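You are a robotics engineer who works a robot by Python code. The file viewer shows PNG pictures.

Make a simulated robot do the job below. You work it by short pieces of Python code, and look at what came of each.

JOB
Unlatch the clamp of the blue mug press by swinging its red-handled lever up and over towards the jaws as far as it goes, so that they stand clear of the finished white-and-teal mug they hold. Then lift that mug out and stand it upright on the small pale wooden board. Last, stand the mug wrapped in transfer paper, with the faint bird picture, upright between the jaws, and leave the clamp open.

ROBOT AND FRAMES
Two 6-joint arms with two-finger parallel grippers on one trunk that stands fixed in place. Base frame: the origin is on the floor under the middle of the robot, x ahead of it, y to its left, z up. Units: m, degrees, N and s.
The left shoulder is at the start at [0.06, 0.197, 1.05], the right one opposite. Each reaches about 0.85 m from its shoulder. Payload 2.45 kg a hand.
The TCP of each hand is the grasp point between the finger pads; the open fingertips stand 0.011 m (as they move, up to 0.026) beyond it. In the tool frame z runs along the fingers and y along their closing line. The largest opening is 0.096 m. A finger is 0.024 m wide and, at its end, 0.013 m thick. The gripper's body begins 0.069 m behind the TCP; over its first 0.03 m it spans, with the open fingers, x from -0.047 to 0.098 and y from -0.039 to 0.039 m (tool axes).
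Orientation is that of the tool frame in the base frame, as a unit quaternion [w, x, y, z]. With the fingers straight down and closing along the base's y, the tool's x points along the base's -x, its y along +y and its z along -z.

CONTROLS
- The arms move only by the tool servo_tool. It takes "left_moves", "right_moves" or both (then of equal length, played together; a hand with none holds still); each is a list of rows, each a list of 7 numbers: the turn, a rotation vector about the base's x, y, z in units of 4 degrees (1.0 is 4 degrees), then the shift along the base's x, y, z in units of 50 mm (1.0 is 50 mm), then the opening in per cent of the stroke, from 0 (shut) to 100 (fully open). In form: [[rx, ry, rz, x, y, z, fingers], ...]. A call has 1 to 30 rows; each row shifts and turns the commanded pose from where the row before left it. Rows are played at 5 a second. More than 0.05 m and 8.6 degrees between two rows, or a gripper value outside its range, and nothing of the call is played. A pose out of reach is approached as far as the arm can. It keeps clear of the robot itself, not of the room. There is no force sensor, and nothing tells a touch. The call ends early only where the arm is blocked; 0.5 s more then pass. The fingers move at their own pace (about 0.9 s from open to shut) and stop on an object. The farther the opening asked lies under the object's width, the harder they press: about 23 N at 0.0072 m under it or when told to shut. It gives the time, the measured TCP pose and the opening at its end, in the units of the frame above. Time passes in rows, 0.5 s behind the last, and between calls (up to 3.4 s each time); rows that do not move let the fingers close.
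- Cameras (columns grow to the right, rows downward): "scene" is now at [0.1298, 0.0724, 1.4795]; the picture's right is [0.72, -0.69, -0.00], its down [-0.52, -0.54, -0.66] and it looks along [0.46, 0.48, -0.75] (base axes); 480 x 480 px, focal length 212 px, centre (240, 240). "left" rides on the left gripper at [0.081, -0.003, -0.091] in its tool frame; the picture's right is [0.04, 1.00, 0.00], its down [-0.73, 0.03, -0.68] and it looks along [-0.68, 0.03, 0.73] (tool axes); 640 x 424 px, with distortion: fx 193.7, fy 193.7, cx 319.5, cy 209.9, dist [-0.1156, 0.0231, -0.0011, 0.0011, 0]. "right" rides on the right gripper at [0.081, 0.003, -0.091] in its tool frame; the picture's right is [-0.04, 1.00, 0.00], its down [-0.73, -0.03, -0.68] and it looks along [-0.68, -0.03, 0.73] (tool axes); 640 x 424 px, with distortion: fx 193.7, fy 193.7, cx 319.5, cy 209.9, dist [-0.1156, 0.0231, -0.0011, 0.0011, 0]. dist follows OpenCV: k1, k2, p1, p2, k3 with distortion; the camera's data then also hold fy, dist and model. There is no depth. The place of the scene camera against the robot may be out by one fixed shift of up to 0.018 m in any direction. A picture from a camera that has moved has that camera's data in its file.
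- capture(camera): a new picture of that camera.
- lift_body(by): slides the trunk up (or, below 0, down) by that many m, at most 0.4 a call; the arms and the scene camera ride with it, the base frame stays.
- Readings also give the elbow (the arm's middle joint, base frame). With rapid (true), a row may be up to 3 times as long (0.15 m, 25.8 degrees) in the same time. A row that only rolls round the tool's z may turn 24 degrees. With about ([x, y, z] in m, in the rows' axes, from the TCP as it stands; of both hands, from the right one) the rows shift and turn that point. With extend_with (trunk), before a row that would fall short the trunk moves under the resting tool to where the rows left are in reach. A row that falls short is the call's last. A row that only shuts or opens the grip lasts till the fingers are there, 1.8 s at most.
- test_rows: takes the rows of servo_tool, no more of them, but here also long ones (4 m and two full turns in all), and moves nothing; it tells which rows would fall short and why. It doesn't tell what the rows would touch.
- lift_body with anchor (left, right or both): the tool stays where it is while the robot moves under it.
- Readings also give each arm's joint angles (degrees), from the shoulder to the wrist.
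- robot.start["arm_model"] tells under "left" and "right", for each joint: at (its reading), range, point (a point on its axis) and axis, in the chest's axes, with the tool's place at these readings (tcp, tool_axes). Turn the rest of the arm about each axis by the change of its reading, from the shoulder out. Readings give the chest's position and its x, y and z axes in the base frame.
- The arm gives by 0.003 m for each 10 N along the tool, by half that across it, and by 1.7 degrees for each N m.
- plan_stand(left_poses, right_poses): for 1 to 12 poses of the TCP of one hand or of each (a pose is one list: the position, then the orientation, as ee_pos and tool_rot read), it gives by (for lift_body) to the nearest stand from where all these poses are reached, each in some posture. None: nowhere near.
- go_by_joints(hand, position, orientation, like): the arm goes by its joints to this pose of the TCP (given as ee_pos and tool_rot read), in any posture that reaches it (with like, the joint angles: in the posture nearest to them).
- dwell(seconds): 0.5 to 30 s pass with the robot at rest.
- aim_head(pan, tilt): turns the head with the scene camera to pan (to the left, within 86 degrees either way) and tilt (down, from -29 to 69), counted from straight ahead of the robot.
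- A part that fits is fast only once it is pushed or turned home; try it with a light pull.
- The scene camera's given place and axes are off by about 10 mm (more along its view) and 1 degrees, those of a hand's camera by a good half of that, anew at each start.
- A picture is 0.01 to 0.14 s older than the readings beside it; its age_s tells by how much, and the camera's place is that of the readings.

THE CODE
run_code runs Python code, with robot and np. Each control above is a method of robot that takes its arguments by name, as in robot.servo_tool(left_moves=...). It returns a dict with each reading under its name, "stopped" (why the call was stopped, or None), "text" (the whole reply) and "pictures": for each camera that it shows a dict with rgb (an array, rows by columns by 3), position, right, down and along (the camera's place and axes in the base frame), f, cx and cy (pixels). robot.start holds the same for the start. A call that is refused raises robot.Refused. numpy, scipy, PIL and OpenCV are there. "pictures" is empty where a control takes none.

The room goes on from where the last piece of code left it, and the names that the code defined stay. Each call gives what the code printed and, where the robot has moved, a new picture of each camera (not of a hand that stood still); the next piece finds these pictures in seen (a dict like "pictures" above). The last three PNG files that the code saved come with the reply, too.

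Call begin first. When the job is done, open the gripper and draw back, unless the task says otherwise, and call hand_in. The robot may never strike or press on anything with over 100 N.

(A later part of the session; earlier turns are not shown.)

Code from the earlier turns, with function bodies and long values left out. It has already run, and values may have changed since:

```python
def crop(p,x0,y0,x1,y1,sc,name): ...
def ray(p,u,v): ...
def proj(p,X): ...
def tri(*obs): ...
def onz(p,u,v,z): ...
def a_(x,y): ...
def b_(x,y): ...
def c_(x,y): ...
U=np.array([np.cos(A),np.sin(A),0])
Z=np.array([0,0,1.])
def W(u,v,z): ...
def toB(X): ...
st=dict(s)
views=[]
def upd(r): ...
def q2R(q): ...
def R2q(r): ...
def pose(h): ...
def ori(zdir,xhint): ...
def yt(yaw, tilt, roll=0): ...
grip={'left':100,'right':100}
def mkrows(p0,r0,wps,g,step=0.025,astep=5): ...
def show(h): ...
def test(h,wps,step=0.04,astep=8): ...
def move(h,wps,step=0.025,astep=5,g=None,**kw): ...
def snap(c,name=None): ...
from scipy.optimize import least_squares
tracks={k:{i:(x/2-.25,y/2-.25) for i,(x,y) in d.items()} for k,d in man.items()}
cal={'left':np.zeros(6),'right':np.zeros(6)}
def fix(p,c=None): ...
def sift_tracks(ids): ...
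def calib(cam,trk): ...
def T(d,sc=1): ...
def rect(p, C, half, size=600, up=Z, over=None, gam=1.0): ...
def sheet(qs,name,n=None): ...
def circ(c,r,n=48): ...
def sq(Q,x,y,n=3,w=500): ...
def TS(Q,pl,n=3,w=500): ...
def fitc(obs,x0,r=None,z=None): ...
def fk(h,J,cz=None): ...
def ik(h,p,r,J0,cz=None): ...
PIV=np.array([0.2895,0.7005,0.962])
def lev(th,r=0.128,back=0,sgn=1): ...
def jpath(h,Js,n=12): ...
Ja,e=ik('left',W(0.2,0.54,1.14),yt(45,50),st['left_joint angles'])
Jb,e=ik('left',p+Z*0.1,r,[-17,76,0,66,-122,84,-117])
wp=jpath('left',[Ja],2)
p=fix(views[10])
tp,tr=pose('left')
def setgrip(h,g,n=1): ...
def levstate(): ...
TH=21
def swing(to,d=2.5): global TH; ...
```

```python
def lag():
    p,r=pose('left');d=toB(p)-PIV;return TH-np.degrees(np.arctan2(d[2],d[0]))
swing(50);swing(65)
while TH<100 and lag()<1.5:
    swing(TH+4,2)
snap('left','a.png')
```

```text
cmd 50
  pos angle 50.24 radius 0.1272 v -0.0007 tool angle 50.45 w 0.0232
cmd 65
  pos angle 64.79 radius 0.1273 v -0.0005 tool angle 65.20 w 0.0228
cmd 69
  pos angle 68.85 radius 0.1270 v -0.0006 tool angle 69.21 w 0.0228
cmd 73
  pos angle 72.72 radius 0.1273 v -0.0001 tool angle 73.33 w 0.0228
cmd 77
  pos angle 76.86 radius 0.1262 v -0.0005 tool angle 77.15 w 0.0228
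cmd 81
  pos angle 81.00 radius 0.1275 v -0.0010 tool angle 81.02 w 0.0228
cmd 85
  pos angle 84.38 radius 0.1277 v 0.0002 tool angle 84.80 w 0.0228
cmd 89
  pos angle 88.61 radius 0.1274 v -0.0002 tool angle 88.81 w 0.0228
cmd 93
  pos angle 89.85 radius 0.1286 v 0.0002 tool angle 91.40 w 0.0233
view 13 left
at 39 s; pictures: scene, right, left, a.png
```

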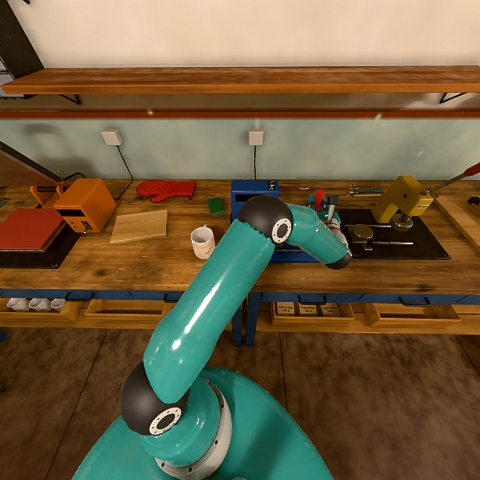

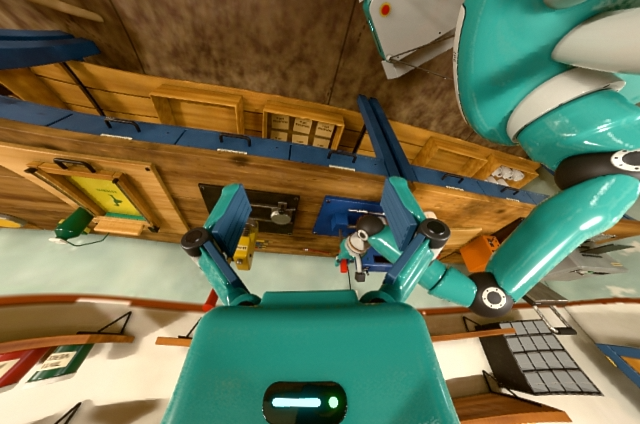

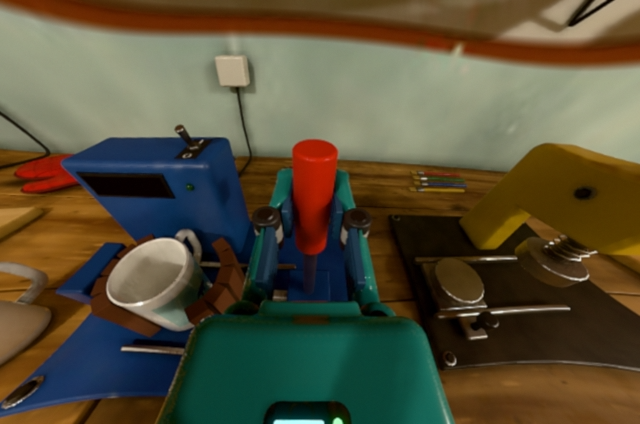

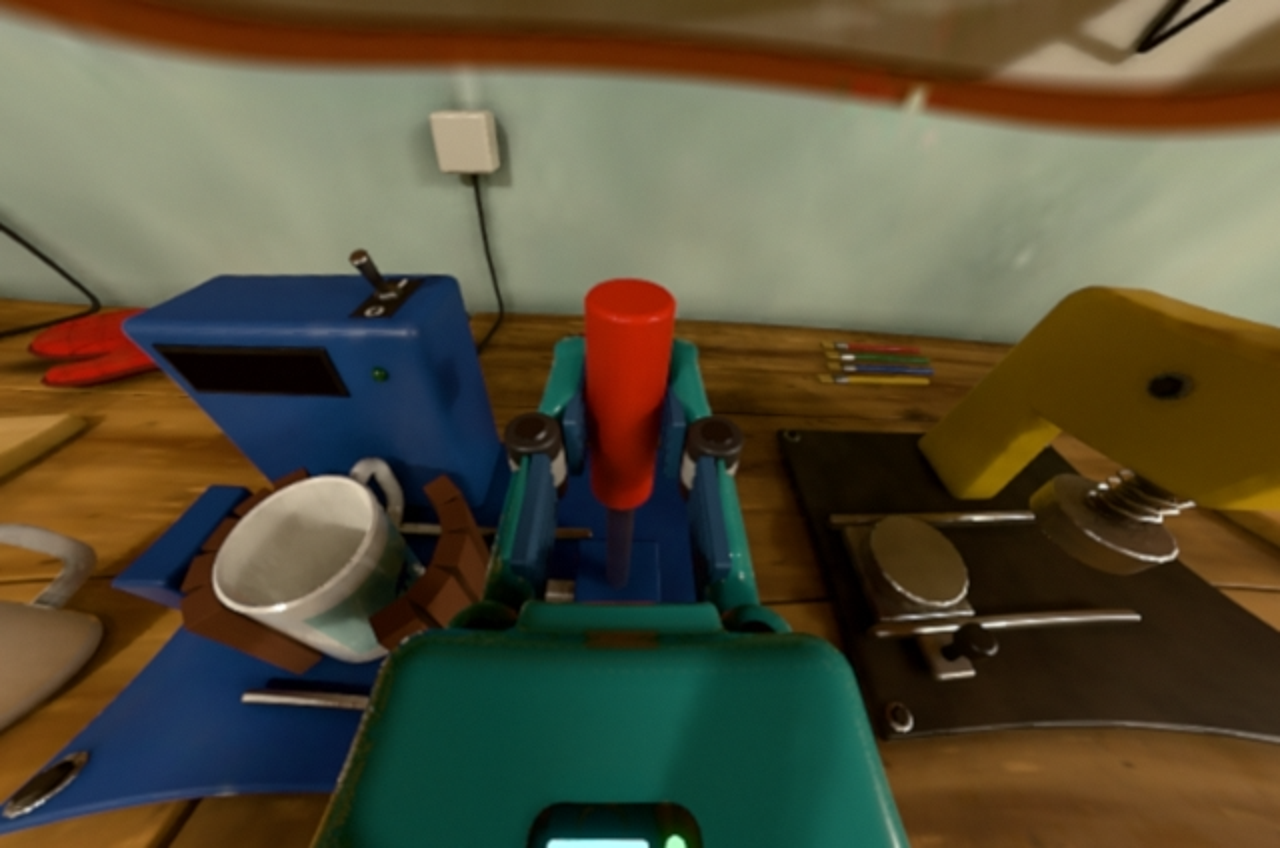

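```python
swing(90.3,1.5);snap('left')
setgrip('left',60,2);levstate();snap('left')
move('left',[lev(90,back=0.09)],step=0.02);snap('left','a.png')
Q=[rect(views[i],(0.15,0.70,0.96),0.10,500,gam=.8) for i in (13,14,15,16)];sheet(Q,'b.png',2)
```

```text
cmd 90.3
  pos angle 89.85 radius 0.1289 v 0.0002 tool angle 90.00 w 0.0227
view 14 left
left uvz [0.2869 0.7006 1.091 ] w 0.0574 J [-6.5, 51.7, 0.0, 91.5, -131.3, 79.5, -42.1] chest z 1.099 t 40.5
  pos angle 91.14 radius 0.1290 v 0.0001 tool angle 90.11 w 0.0574
view 15 left
err mm [ 1.1  0.  -0.6] deg 0.09
left uvz [0.2906 0.6105 1.0894] w 0.0574 J [-15.5, 49.8, 0.0, 104.3, -123.9, 90.0, -36.4] chest z 1.0989 t 42.0
view 16 left
at 42 s; pictures: scene, right, left, a.png, b.png
```

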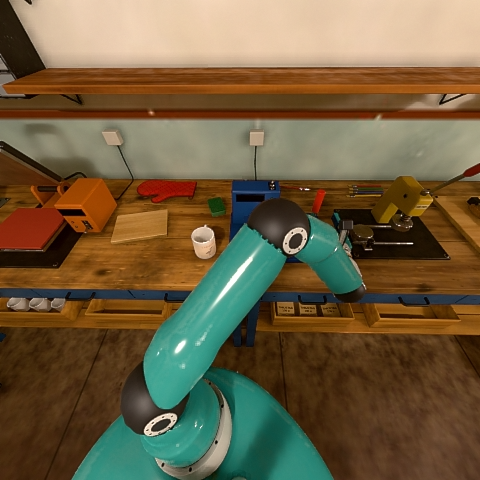

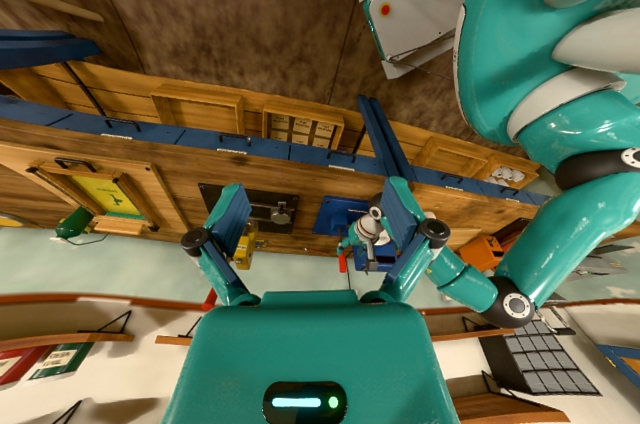

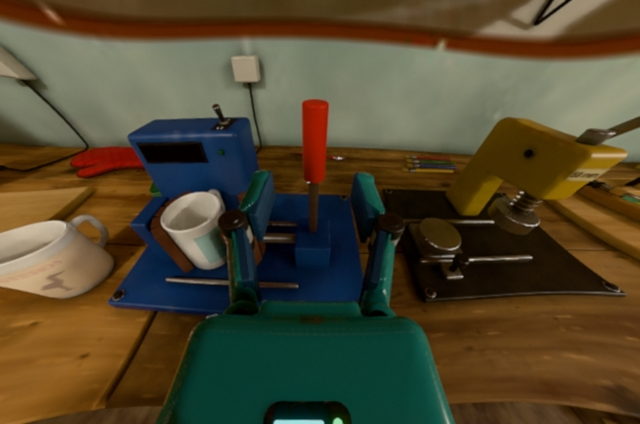

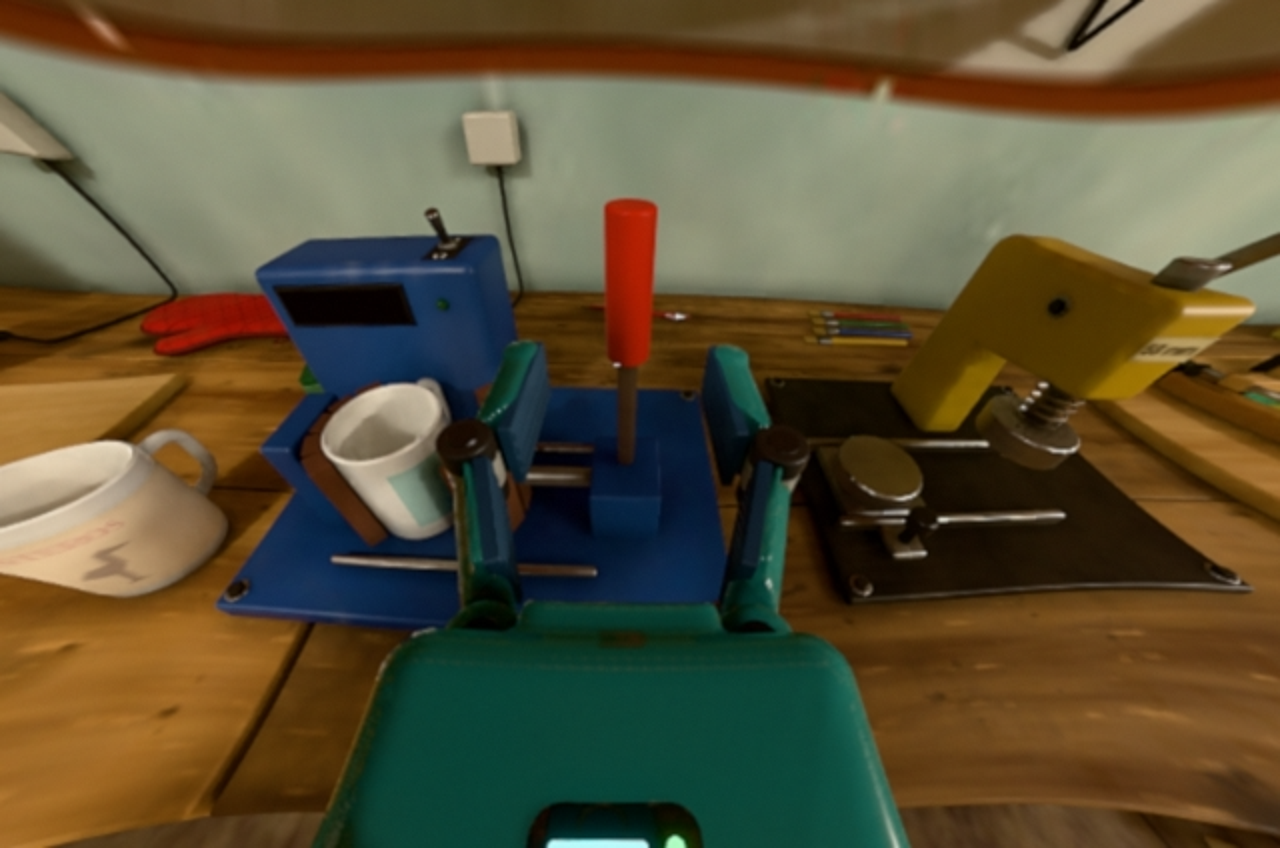

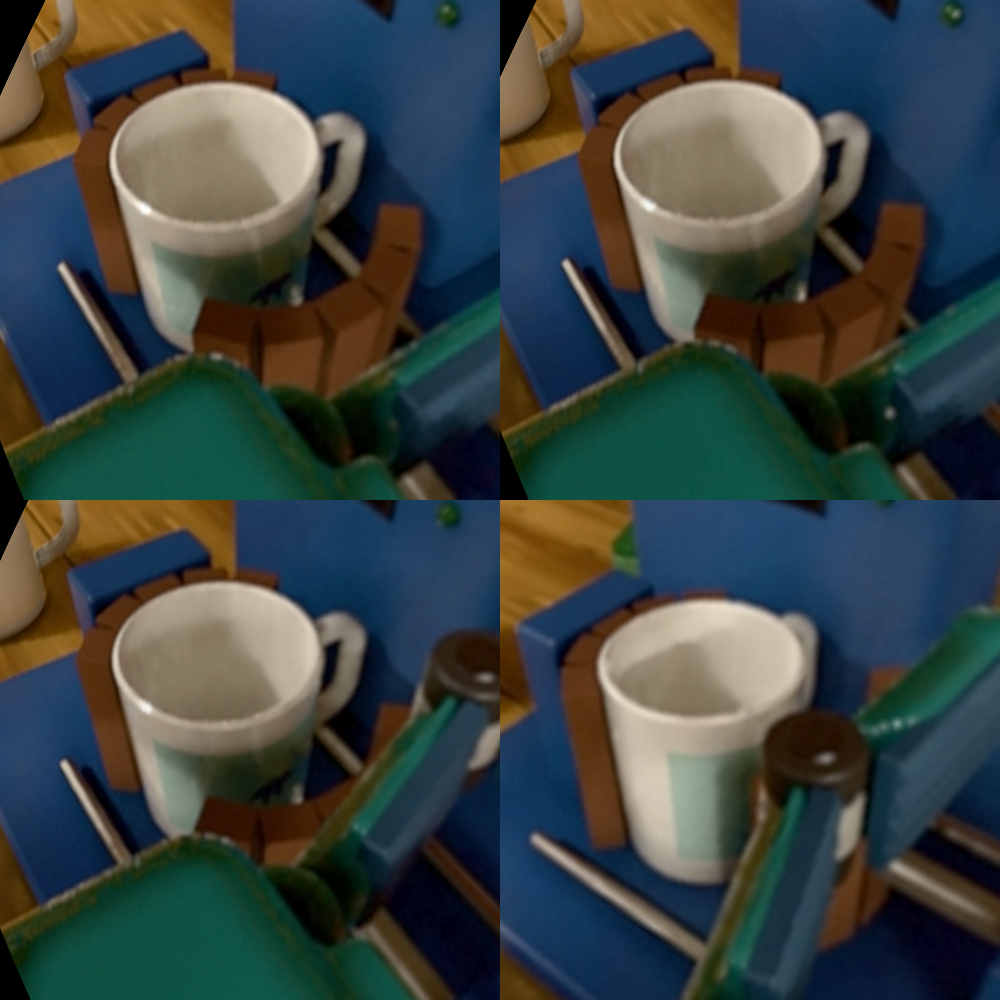

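```python
def mugpose(c,zrim,phi=-12,tilt=12,depth=0.010,rr=0.0362):
    f=np.radians(phi);rad=W(np.cos(f),np.sin(f),0);tan=W(-np.sin(f),np.cos(f),0)
    return W(c[0],c[1],zrim-depth)+rad*rr-tan*0.0016,yt(45+phi,tilt)
M1=np.array([0.1217,0.7008]);M2=np.array([-0.0994,0.6503]);BD=np.array([-0.388,0.772])
J=[6,25,0,70,-23,79,42]
for nm,ps in [('grasp1',mugpose(M1,.995)),('lift1',mugpose(M1+[.015,-.01],1.115)),('board hi',mugpose(BD,1.05,30)),('board',mugpose(BD,.99,30)),('board',mugpose(BD,.99,15)),('grasp2',mugpose(M2,.975)),('lift2',mugpose(M2,1.115))]:
    J,e=ik('left',*ps,J);print(nm,J.round(0),round(e,2),'reach',np.linalg.norm(fk('left',J)[2][5]-fk('left',J)[2][1]).round(3))
Jc,e=ik('left',W(0.15,0.62,1.13),yt(33,12),[6,25,0,70,-23,79,42]);print(Jc)
p,r=pose('left');Jd,e=ik('left',W(0.24,0.57,1.12),r,st['left_joint angles'])
wp=jpath('left',[Jd,Jc],5)
for p,r in wp: print(toB(p),toB(p+r.apply([0.098,0,-0.1])))
```

```text
grasp1 [ 12.  40.   0.  75. -30.  52.  34.] 0.0 reach 0.536
lift1 [  6.  35.   0.  62. -26.  71.  31.] 0.0 reach 0.569
board hi [ 64.  51.   0.  13. -11.  84.   9.] 5.8 reach 0.624
board [ 65.  62.   0.   3. -10.  86.   8.] 0.0 reach 0.622
board [66. 67.  0. -9. -6. 92. -9.] 0.0 reach 0.612
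grasp2 [ 37. 103.   0. -82. -20. 133. -23.] 0.0 reach 0.423
lift2 [ 31.  81.   0. -69. -28. 142. -25.] 0.0 reach 0.471
[  2.3639  22.5567   0.      79.8727 -27.9603  67.8524  37.3299]
[0.2789 0.6017 1.0977] [0.2791 0.5018 1.1957]
[0.2698 0.5938 1.1035] [0.2699 0.4939 1.2016]
[0.2602 0.5859 1.1092] [0.2603 0.486  1.2073]
[0.2503 0.5779 1.1147] [0.2504 0.4781 1.2128]
[0.24 0.57 1.12] [0.2401 0.4701 1.2181]
[0.1754 0.6045 1.1083] [0.1664 0.5197 1.2194]
[0.13   0.6134 1.0929] [0.1034 0.5321 1.2037]
[0.1133 0.6101 1.0838] [0.0746 0.52   1.1837]
[0.1239 0.6091 1.0928] [0.0867 0.5049 1.1787]
[0.15 0.62 1.13] [0.1257 0.5059 1.2074]
at 42 s; pictures: none, as the robot has not moved
```

```python
for nm,ps in [('grasp1',mugpose(M1,.995,tilt=22)),('lift1',mugpose(M1+[.015,-.01],1.115,tilt=22)),('board hi',mugpose(BD,1.08,20,tilt=22)),('board',mugpose(BD,.99,20,tilt=22))]:
    J,e=ik('left',*ps,[6,25,0,70,-23,79,42]);print(nm,J.round(0),round(e,2),'reach',np.linalg.norm(fk('left',J)[2][5]-fk('left',J)[2][1]).round(3))
p,r=pose('left');Jd,e=ik('left',W(0.24,0.56,1.15),r,st['left_joint angles'])
Jc,e=ik('left',W(0.15,0.62,1.15),yt(33,12),[6,25,0,70,-23,79,42])
move('left',jpath('left',[Jd],1)+[fk('left',Jd+(Jc-Jd)*t)[:2] for t in np.linspace(0,1,7)[1:]],step=0.03,astep=7,g=100)
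move('left',[(W(0.15,0.68,1.11),yt(33,8))]);snap('left','a.png')
test('right',[(W(0.40,0.46,1.10),yt(90,40))])
```

```text
grasp1 [ 12.  35.   0.  87. -44.  39.  48.] 0.0 reach 0.499
lift1 [  5.  29.   0.  76. -35.  57.  40.] 0.0 reach 0.533
board hi [64. 33.  0. 47. -9. 60.  1.] 0.0 reach 0.597
board [66. 36.  0. 58. -9. 45.  2.] 0.0 reach 0.577
err mm [ 1.  -2.3  0.5] deg 0.17
left uvz [0.151  0.6177 1.1505] w 0.0962 J [1.3, 21.9, 0.0, 76.8, -27.3, 71.7, 36.4] chest z 1.0989 t 49.3
err mm [-1.2  0.   0.3] deg 0.14
left uvz [0.1488 0.68   1.1103] w 0.0962 J [8.1, 34.2, 0.0, 59.8, -23.6, 76.1, 27.4] chest z 1.0989 t 50.4
view 17 left
every row is in reach
at 50 s; pictures: scene, left, a.png
```

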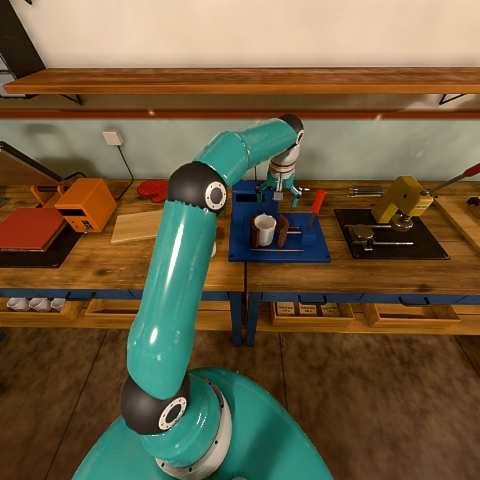

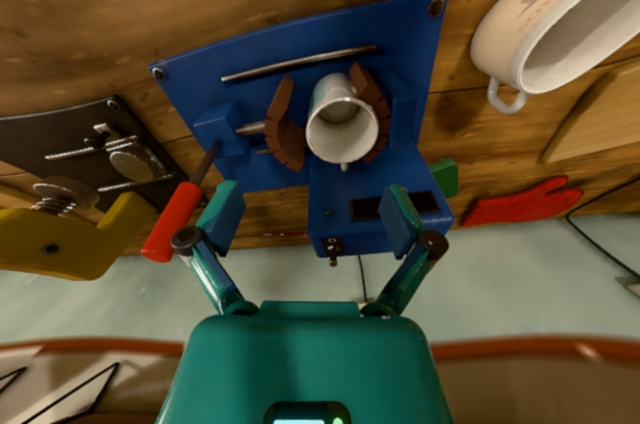

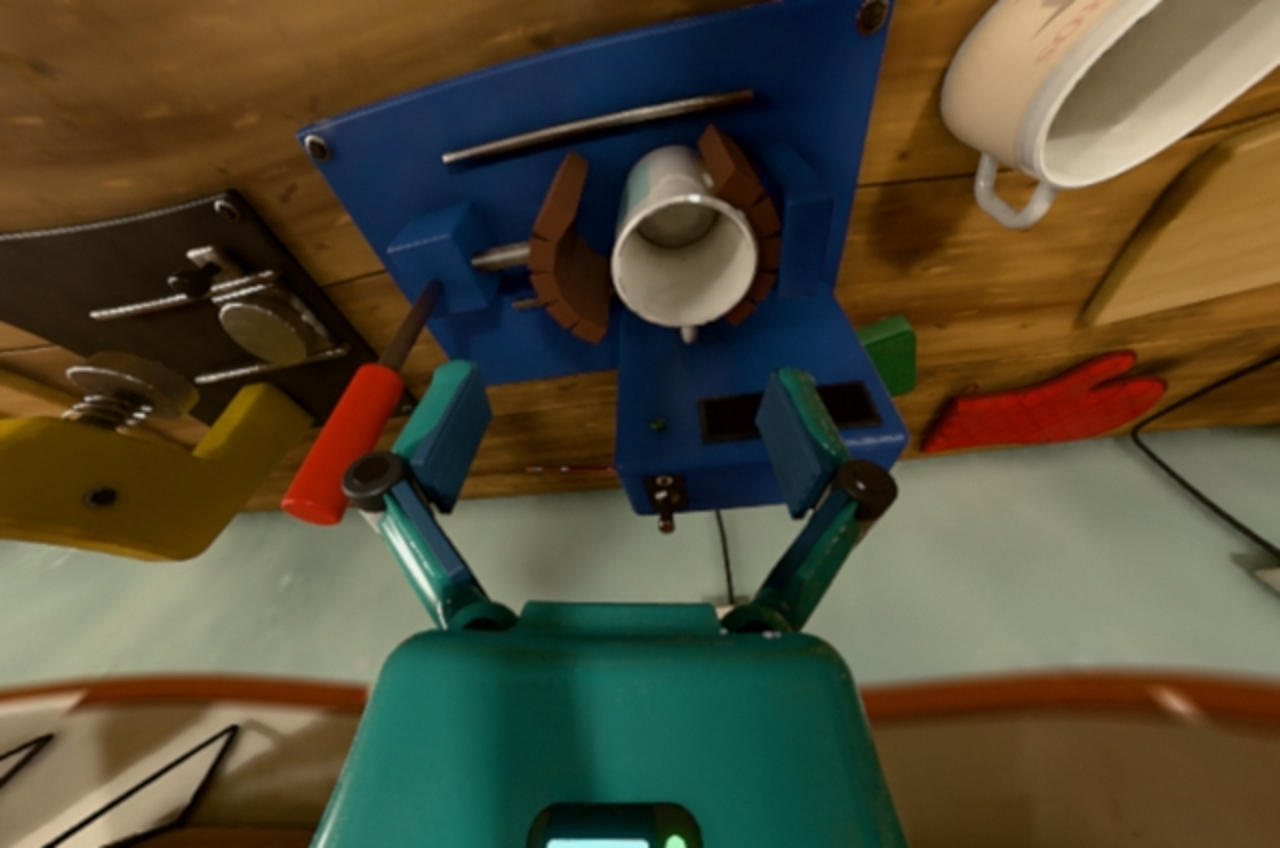

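```python
move('right',[(W(0.42,0.36,1.15),yt(75,25)),(W(0.33,0.46,1.05),yt(80,35))],step=0.03,astep=6)
G1=mugpose(M1,.995,tilt=21,depth=0.008)
move('left',[(G1[0]+Z*0.06,G1[1])],g=30)
snap('right','a.png');snap('left','b.png')
ov=[(circ([*M1,.994],.040),'red')]
Q=[rect(views[i],(0.15,0.70,0.98),0.09,600,gam=.8,over=ov) for i in (17,19)];sheet(Q,'c.png',2)
```

```text
err mm [ 1.6  0.8 -2. ] deg 0.27
right uvz [0.3316 0.4608 1.048 ] w 0.0959 J [-22.5, 46.4, 0.0, 79.6, 16.0, 44.3, -69.0] chest z 1.0989 t 53.8
err mm [ 2.   1.9 -0.6] deg 0.08
left uvz [0.1587 0.6936 1.0464] w 0.0293 J [9.0, 31.2, 0.0, 80.9, -36.6, 49.2, 40.7] chest z 1.0989 t 55.0
view 18 right
view 19 left
at 55 s; pictures: scene, right, left, a.png, b.png, c.png
```

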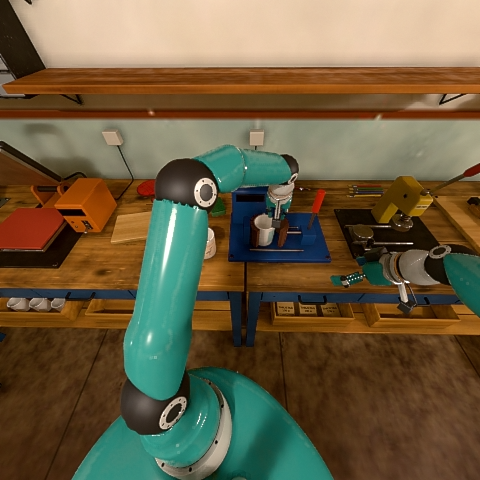

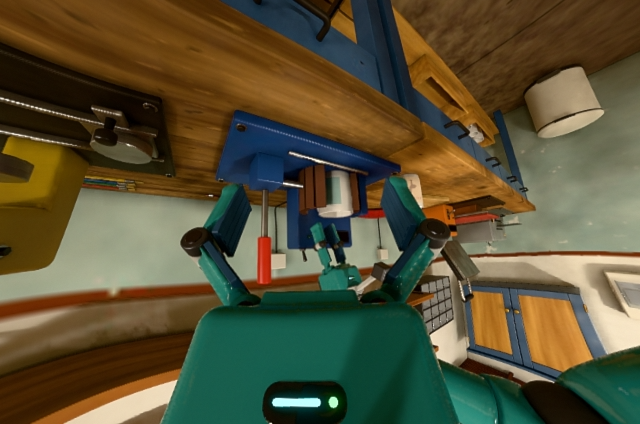

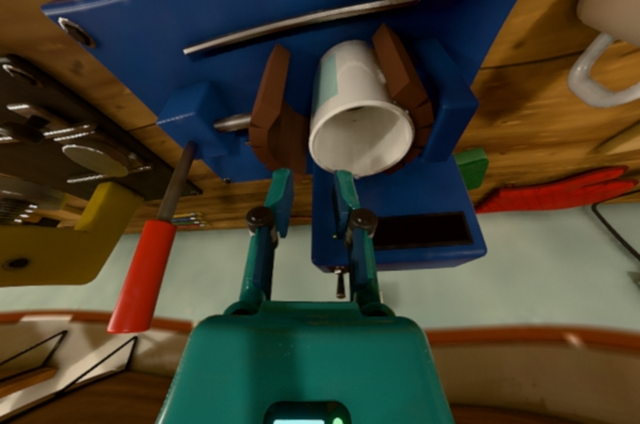

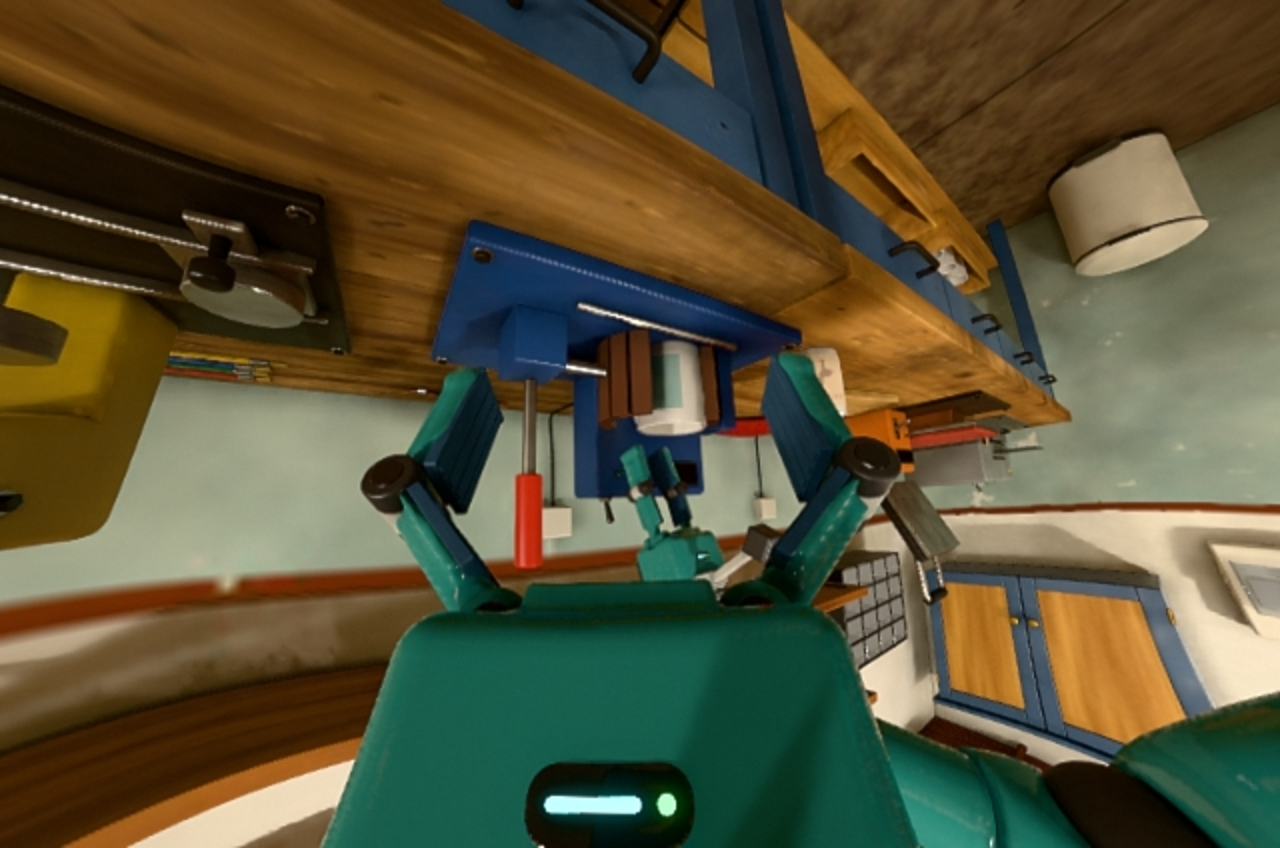

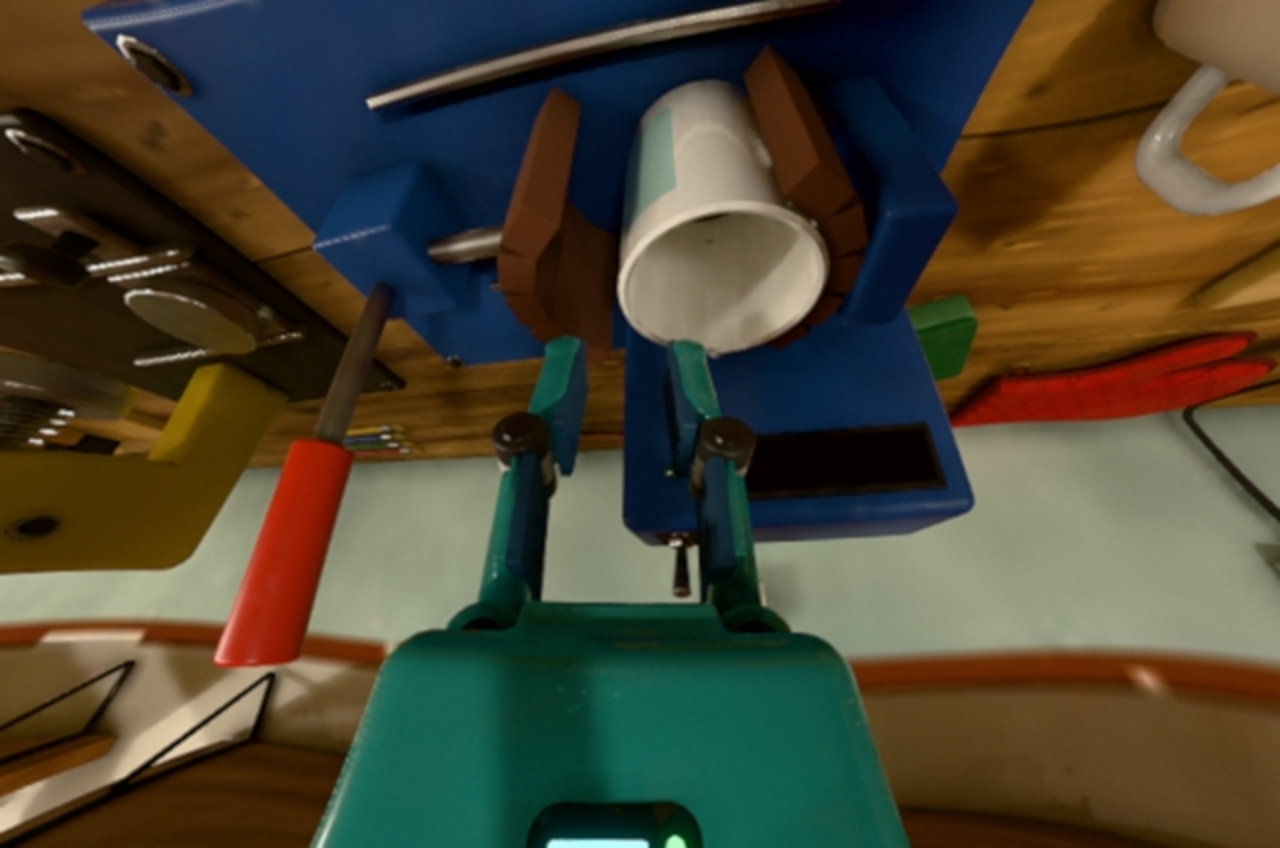

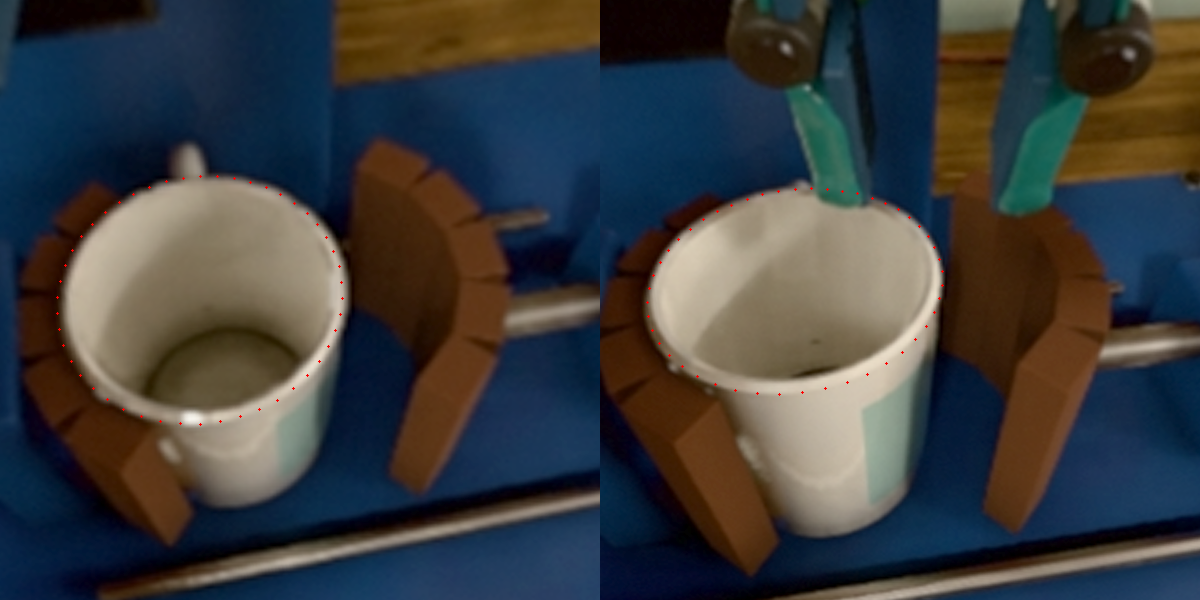

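```python
for nm,pl in [('front tip',[(416,380),(1022,368)]),('inner front',[(446,340),(1047,326)]),('inner mid',[(459,282),(1057,282)]),('back tip',[(359,165),(955,190)])]:
    print(nm,TS(Q,pl,2,600),[toB(onz(*sq(Q,x,y,2,600),0.989)) for x,y in pl])
p,r=G1
for w in (0.029,0.022):
  for x in (-.012,.012):
    for zz in (.026,0,-.01): print(w,x,zz,toB(p+r.apply([x,-(w/2+.015),zz])))
```

```text
front tip (array([0.1759, 0.665 , 0.9871]), [0.0002, 0.0002]) [array([0.1753, 0.6644, 0.989 ]), array([0.1754, 0.6637, 0.989 ])]
inner front (array([0.1852, 0.6734, 0.992 ]), [0.0006, 0.0006]) [array([0.1867, 0.6745, 0.989 ]), array([0.1861, 0.6761, 0.989 ])]
inner mid (array([0.1957, 0.6929, 0.9875]), [0.0005, 0.0005]) [array([0.1956, 0.6919, 0.989 ]), array([0.1944, 0.6917, 0.989 ])]
back tip (array([0.1759, 0.7394, 0.9892]), [0.0009, 0.0009]) [array([0.1769, 0.7394, 0.989 ]), array([0.1751, 0.7397, 0.989 ])]
0.029 -0.012 0.026 [0.1899 0.7056 0.967 ]
0.029 -0.012 0 [0.188  0.6965 0.9913]
0.029 -0.012 -0.01 [0.1872 0.693  1.0006]
0.029 0.012 0.026 [0.1852 0.6837 0.9584]
0.029 0.012 0 [0.1833 0.6746 0.9827]
0.029 0.012 -0.01 [0.1826 0.6711 0.992 ]
0.022 -0.012 0.026 [0.1865 0.7064 0.967 ]
0.022 -0.012 0 [0.1845 0.6973 0.9913]
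0.022 -0.012 -0.01 [0.1838 0.6938 1.0006]
0.022 0.012 0.026 [0.1818 0.6845 0.9584]
0.022 0.012 0 [0.1799 0.6753 0.9827]
0.022 0.012 -0.01 [0.1791 0.6718 0.992 ]
at 55 s; pictures: none, as the robot has not moved
```

```python
G1=mugpose(M1,.995,phi=0,tilt=21,depth=0.007)
move('left',[(G1[0]+Z*0.045,G1[1])],g=21,step=0.01,astep=3)
move('left',[(G1[0]+Z*0.018,G1[1])],step=0.007);snap('left','a.png')
```

```text
err mm [-0.9 -0.5 -0.4] deg 0.28
left uvz [0.157  0.6987 1.0326] w 0.0198 J [8.6, 34.3, 0.0, 78.7, -40.7, 52.0, 55.2] chest z 1.0989 t 56.2
err mm [-1.7 -1.9  0.9] deg 0.17
left uvz [0.1562 0.6973 1.0069] w 0.0198 J [9.5, 35.9, 0.0, 81.2, -42.8, 48.5, 57.8] chest z 1.0989 t 57.5
view 20 left
at 57 s; pictures: scene, left, a.png
```

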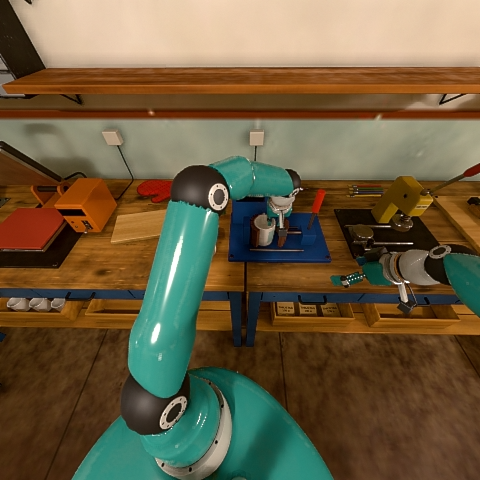

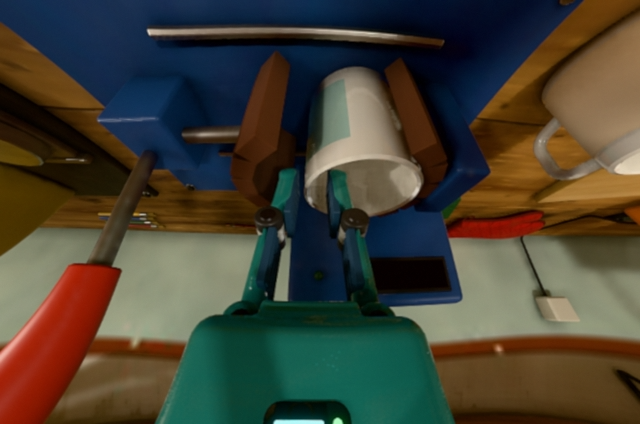

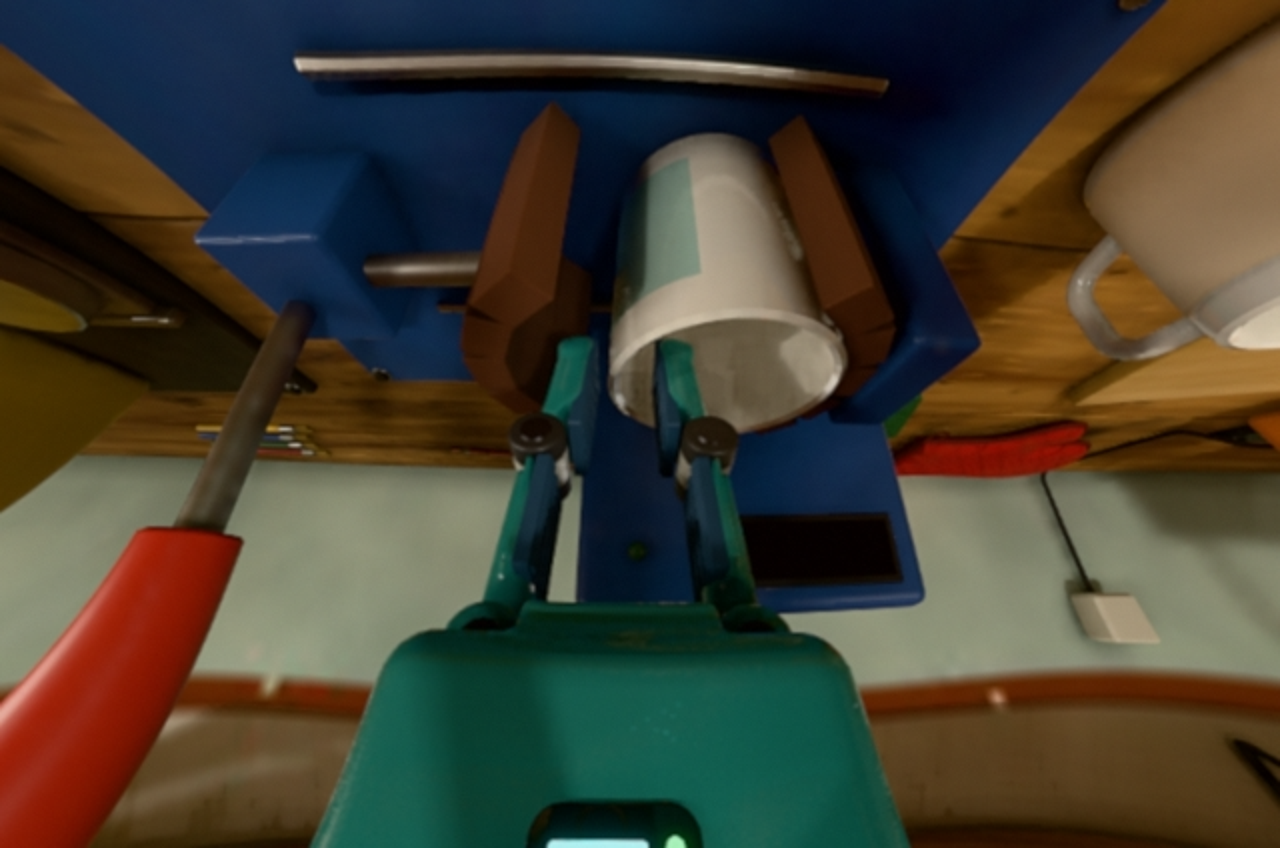

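```python
move('left',[(G1[0]+U*0.0007,G1[1])],step=0.006);snap('left')
setgrip('left',0,3);snap('left');g1p,g1r=pose('left')
move('left',[(g1p+W(0.002,0,0.006),G1[1]),(g1p+W(0.014,-0.002,0.015),G1[1])],step=0.004)
snap('left','a.png');snap('right')
p,r=pose('left');d=toB(p-g1p)
ov=[(circ(np.array([*M1,.994])+d,.040),'red'),(circ(np.array([*M1,.9])+d,.040),'yellow')]
sheet([rect(views[i],(0.14,0.70,0.97),0.09,600,gam=.8,over=ov) for i in (-2,-1)],'b.png',2)
```

```text
err mm [1.1 2.  0. ] deg 0.47
left uvz [0.1597 0.7012 0.988 ] w 0.0198 J [10.1, 37.4, 0.0, 82.3, -44.6, 45.7, 60.1] chest z 1.0989 t 58.7
view 21 left
left uvz [0.1595 0.7011 0.988 ] w 0.0083 J [10.1, 37.5, 0.0, 82.1, -44.6, 45.9, 60.1] chest z 1.0989 t 59.8
view 22 left
err mm [ 1.6 -0.1 -1.5] deg 0.19
left uvz [0.1751 0.699  1.0015] w 0.0083 J [8.1, 38.1, 0.0, 78.8, -43.0, 49.3, 59.1] chest z 1.0975 t 61.3
view 23 left
view 24 right
at 61 s; pictures: scene, left, a.png, b.png
```

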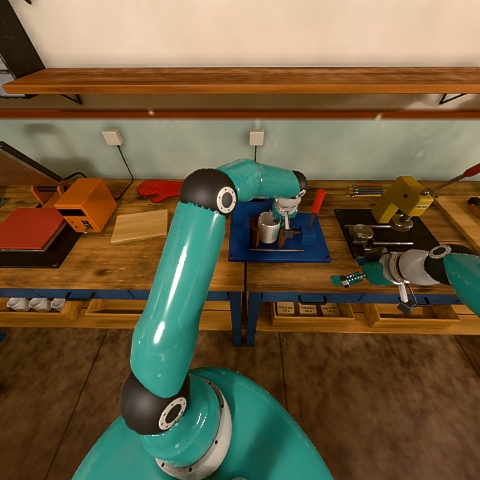

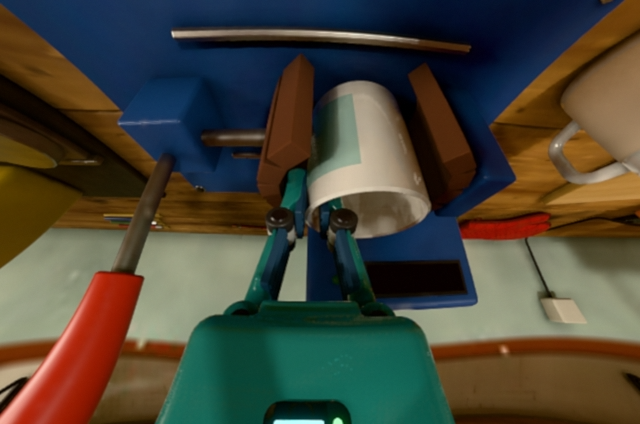

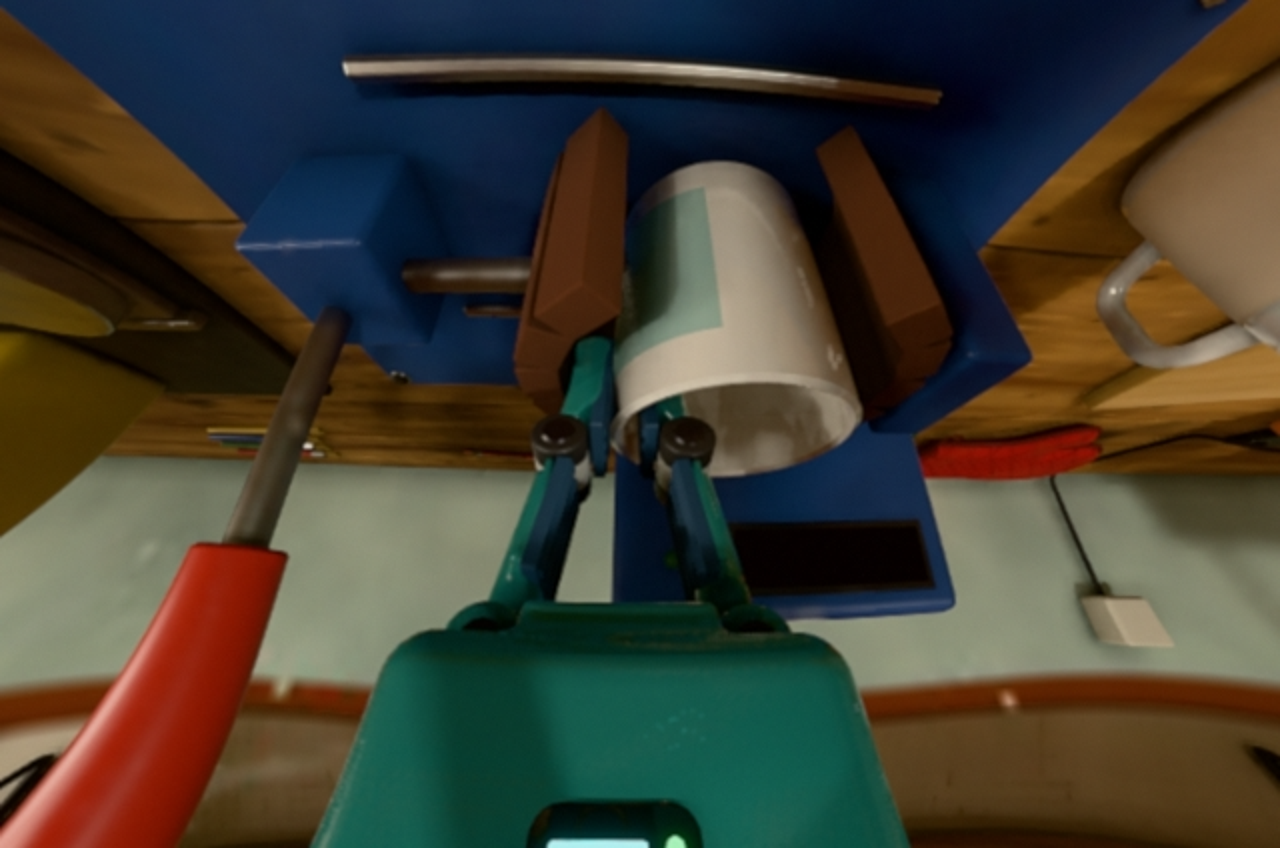

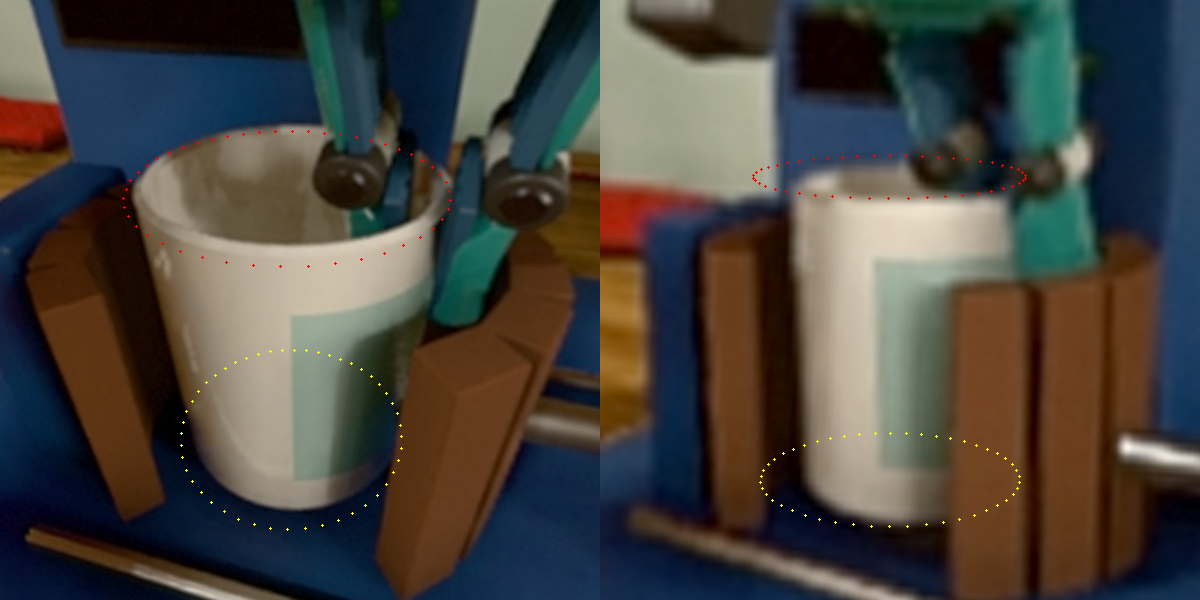

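```python
Q=[rect(views[21],(0.125,0.70,0.96),0.08,600,gam=.8,over=[(circ([*M1,.994],.040),'red'),(circ([*M1,.9],.040),'yellow')]),
rect(views[22],(0.125,0.70,0.96),0.08,600,gam=.8,over=[(circ([*M1,.994],.040),'red'),(circ([*M1,.9],.040),'yellow')]),
rect(views[23],(0.14,0.70,0.973),0.08,600,gam=.8)]
sheet(Q,'a.png',3)
known={k:W(*T(d)[0]) for k,d in tracks.items()}
ro={'FR':[(18,483,256)],'railR':[(18,579,306)],'railL':[(18,734,348)],'lbase':[(18,530,380)],'BR':[(18,441,359)]}
for k,v in ro.items(): print(k,proj(views[18],known[k])*2+.5,v)
sheet([rect(views[18],(0.17,0.70,0.96),0.24,1000,gam=.8)],'b.png')
```

```text
FR [[489.133  254.3523]] [(18, 483, 256)]
railR [[583.3778 307.0089]] [(18, 579, 306)]
railL [[743.4208 349.9755]] [(18, 734, 348)]
lbase [[534.9207 382.231 ]] [(18, 530, 380)]
BR [[445.8264 360.137 ]] [(18, 441, 359)]
at 61 s; pictures: a.png, b.png
```

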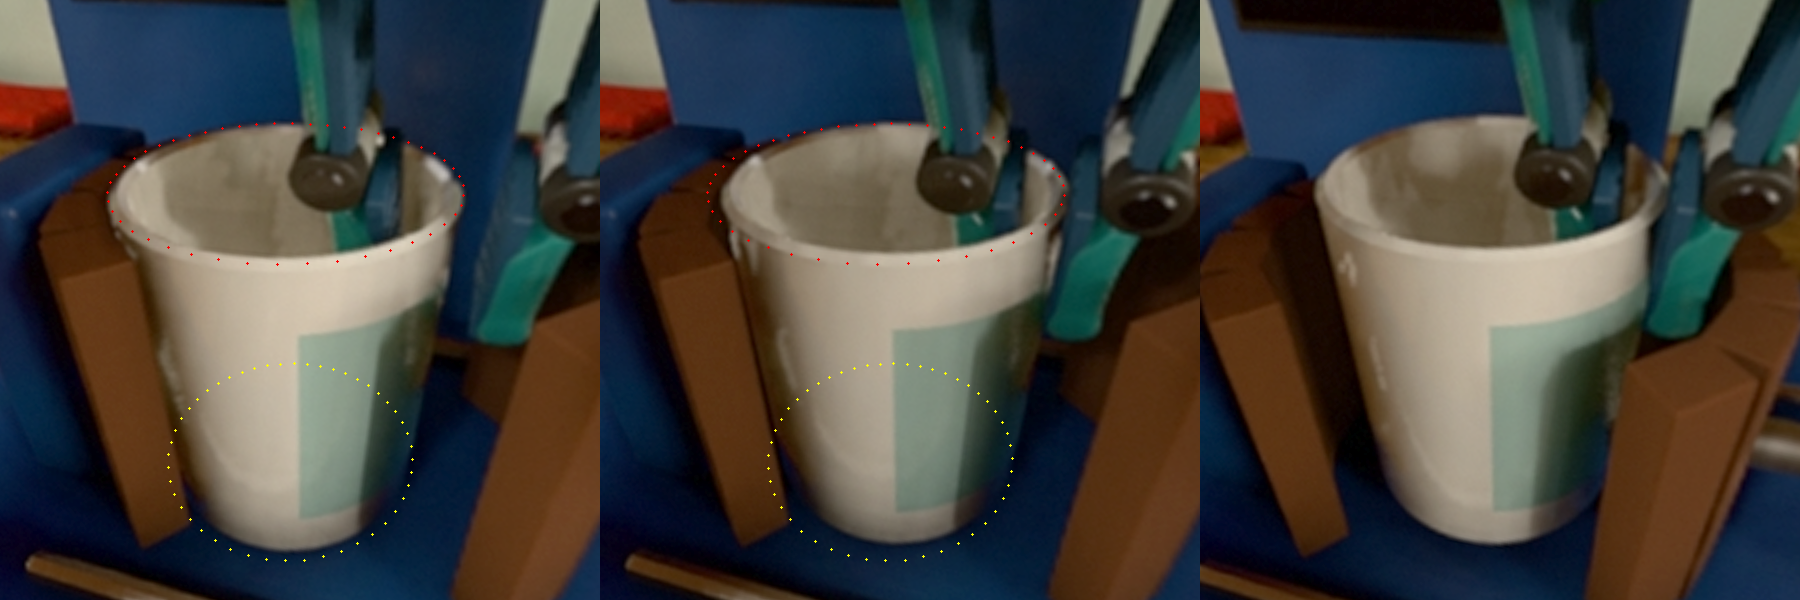

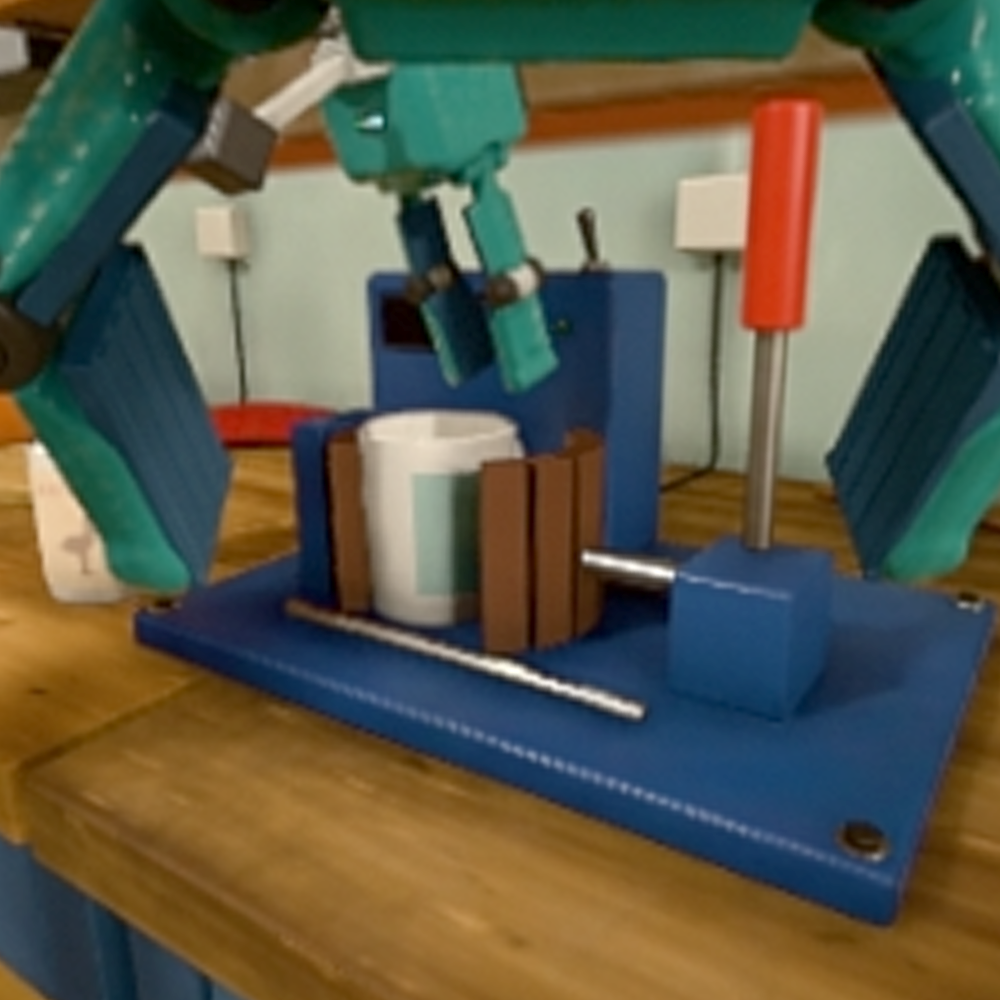

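```python
p,r=pose('left')
move('left',[(p+W(-0.001,-0.001,0.02),G1[1]),(p+W(-0.002,-0.006,0.04),G1[1]),(p+W(-0.002,-0.008,0.115),G1[1])],step=0.008)
snap('left','a.png');snap('right')
qq=rect(views[18],(0.17,0.70,0.96),0.24,1000)
obsR=[]
for k,(x,y) in {'FR':(863,835),'FL':(160,606),'railL':(290,607),'railR':(642,712),'lbase':(757,546),'BR':(967,600),'led':(561,327)}.items():
    o,d=ray(qq,x,y);obsR.append((18,known[k],proj(views[18],o+d)[0]))
for k,bb in {'FL':b_(603,242),'FR':b_(101,581),'railL':b_(512,356),'led':b_(576,690)}.items(): obsR.append((1,known[k],np.array(bb[1:])))
def resR(c): return np.r_[np.concatenate([proj(fix(views[i],c),X)[0]-uv for i,X,uv in obsR]),c[:3]/.006*.5,c[3:]/.01*.5]
o=least_squares(resR,np.zeros(6),x_scale=.005);cal['right']=o.x;print(o.x[:3]*1000,np.degrees(o.x[3:]),o.fun.round(1))
p,r=pose('left');d=toB(p-g1p)
ov=[(circ(np.array([*M1,.994])+d,.040),'red'),(circ(np.array([*M1,.9])+d,.040),'yellow')]
Q=[rect(views[i],np.array([*M1,.95])+d,0.09,600,gam=.8,over=ov) for i in (-2,-1)];sheet(Q,'b.png',2)
```

```text
err mm [-0.4  0.9  1.3] deg 0.09
left uvz [0.1727 0.692  1.1178] w 0.0083 J [3.4, 31.7, 0.0, 68.0, -36.6, 65.3, 50.2] chest z 1.0975 t 64.9
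view 25 left
view 26 right
[ 4.2418  0.4164 -7.1421] [-0.3995  0.3615  0.4894] [ 0.5 -0.5 -0.7 -0.4  0.5  0.3 -0.6  0.8 -0.2  0.3 -0.2 -0.4  0.1 -0.4
  0.2  0.   0.6  0.7 -0.2 -0.2  0.  -0.1  0.4  0.  -0.6 -0.3  0.3  0.4]
at 65 s; pictures: scene, left, a.png, b.png
```

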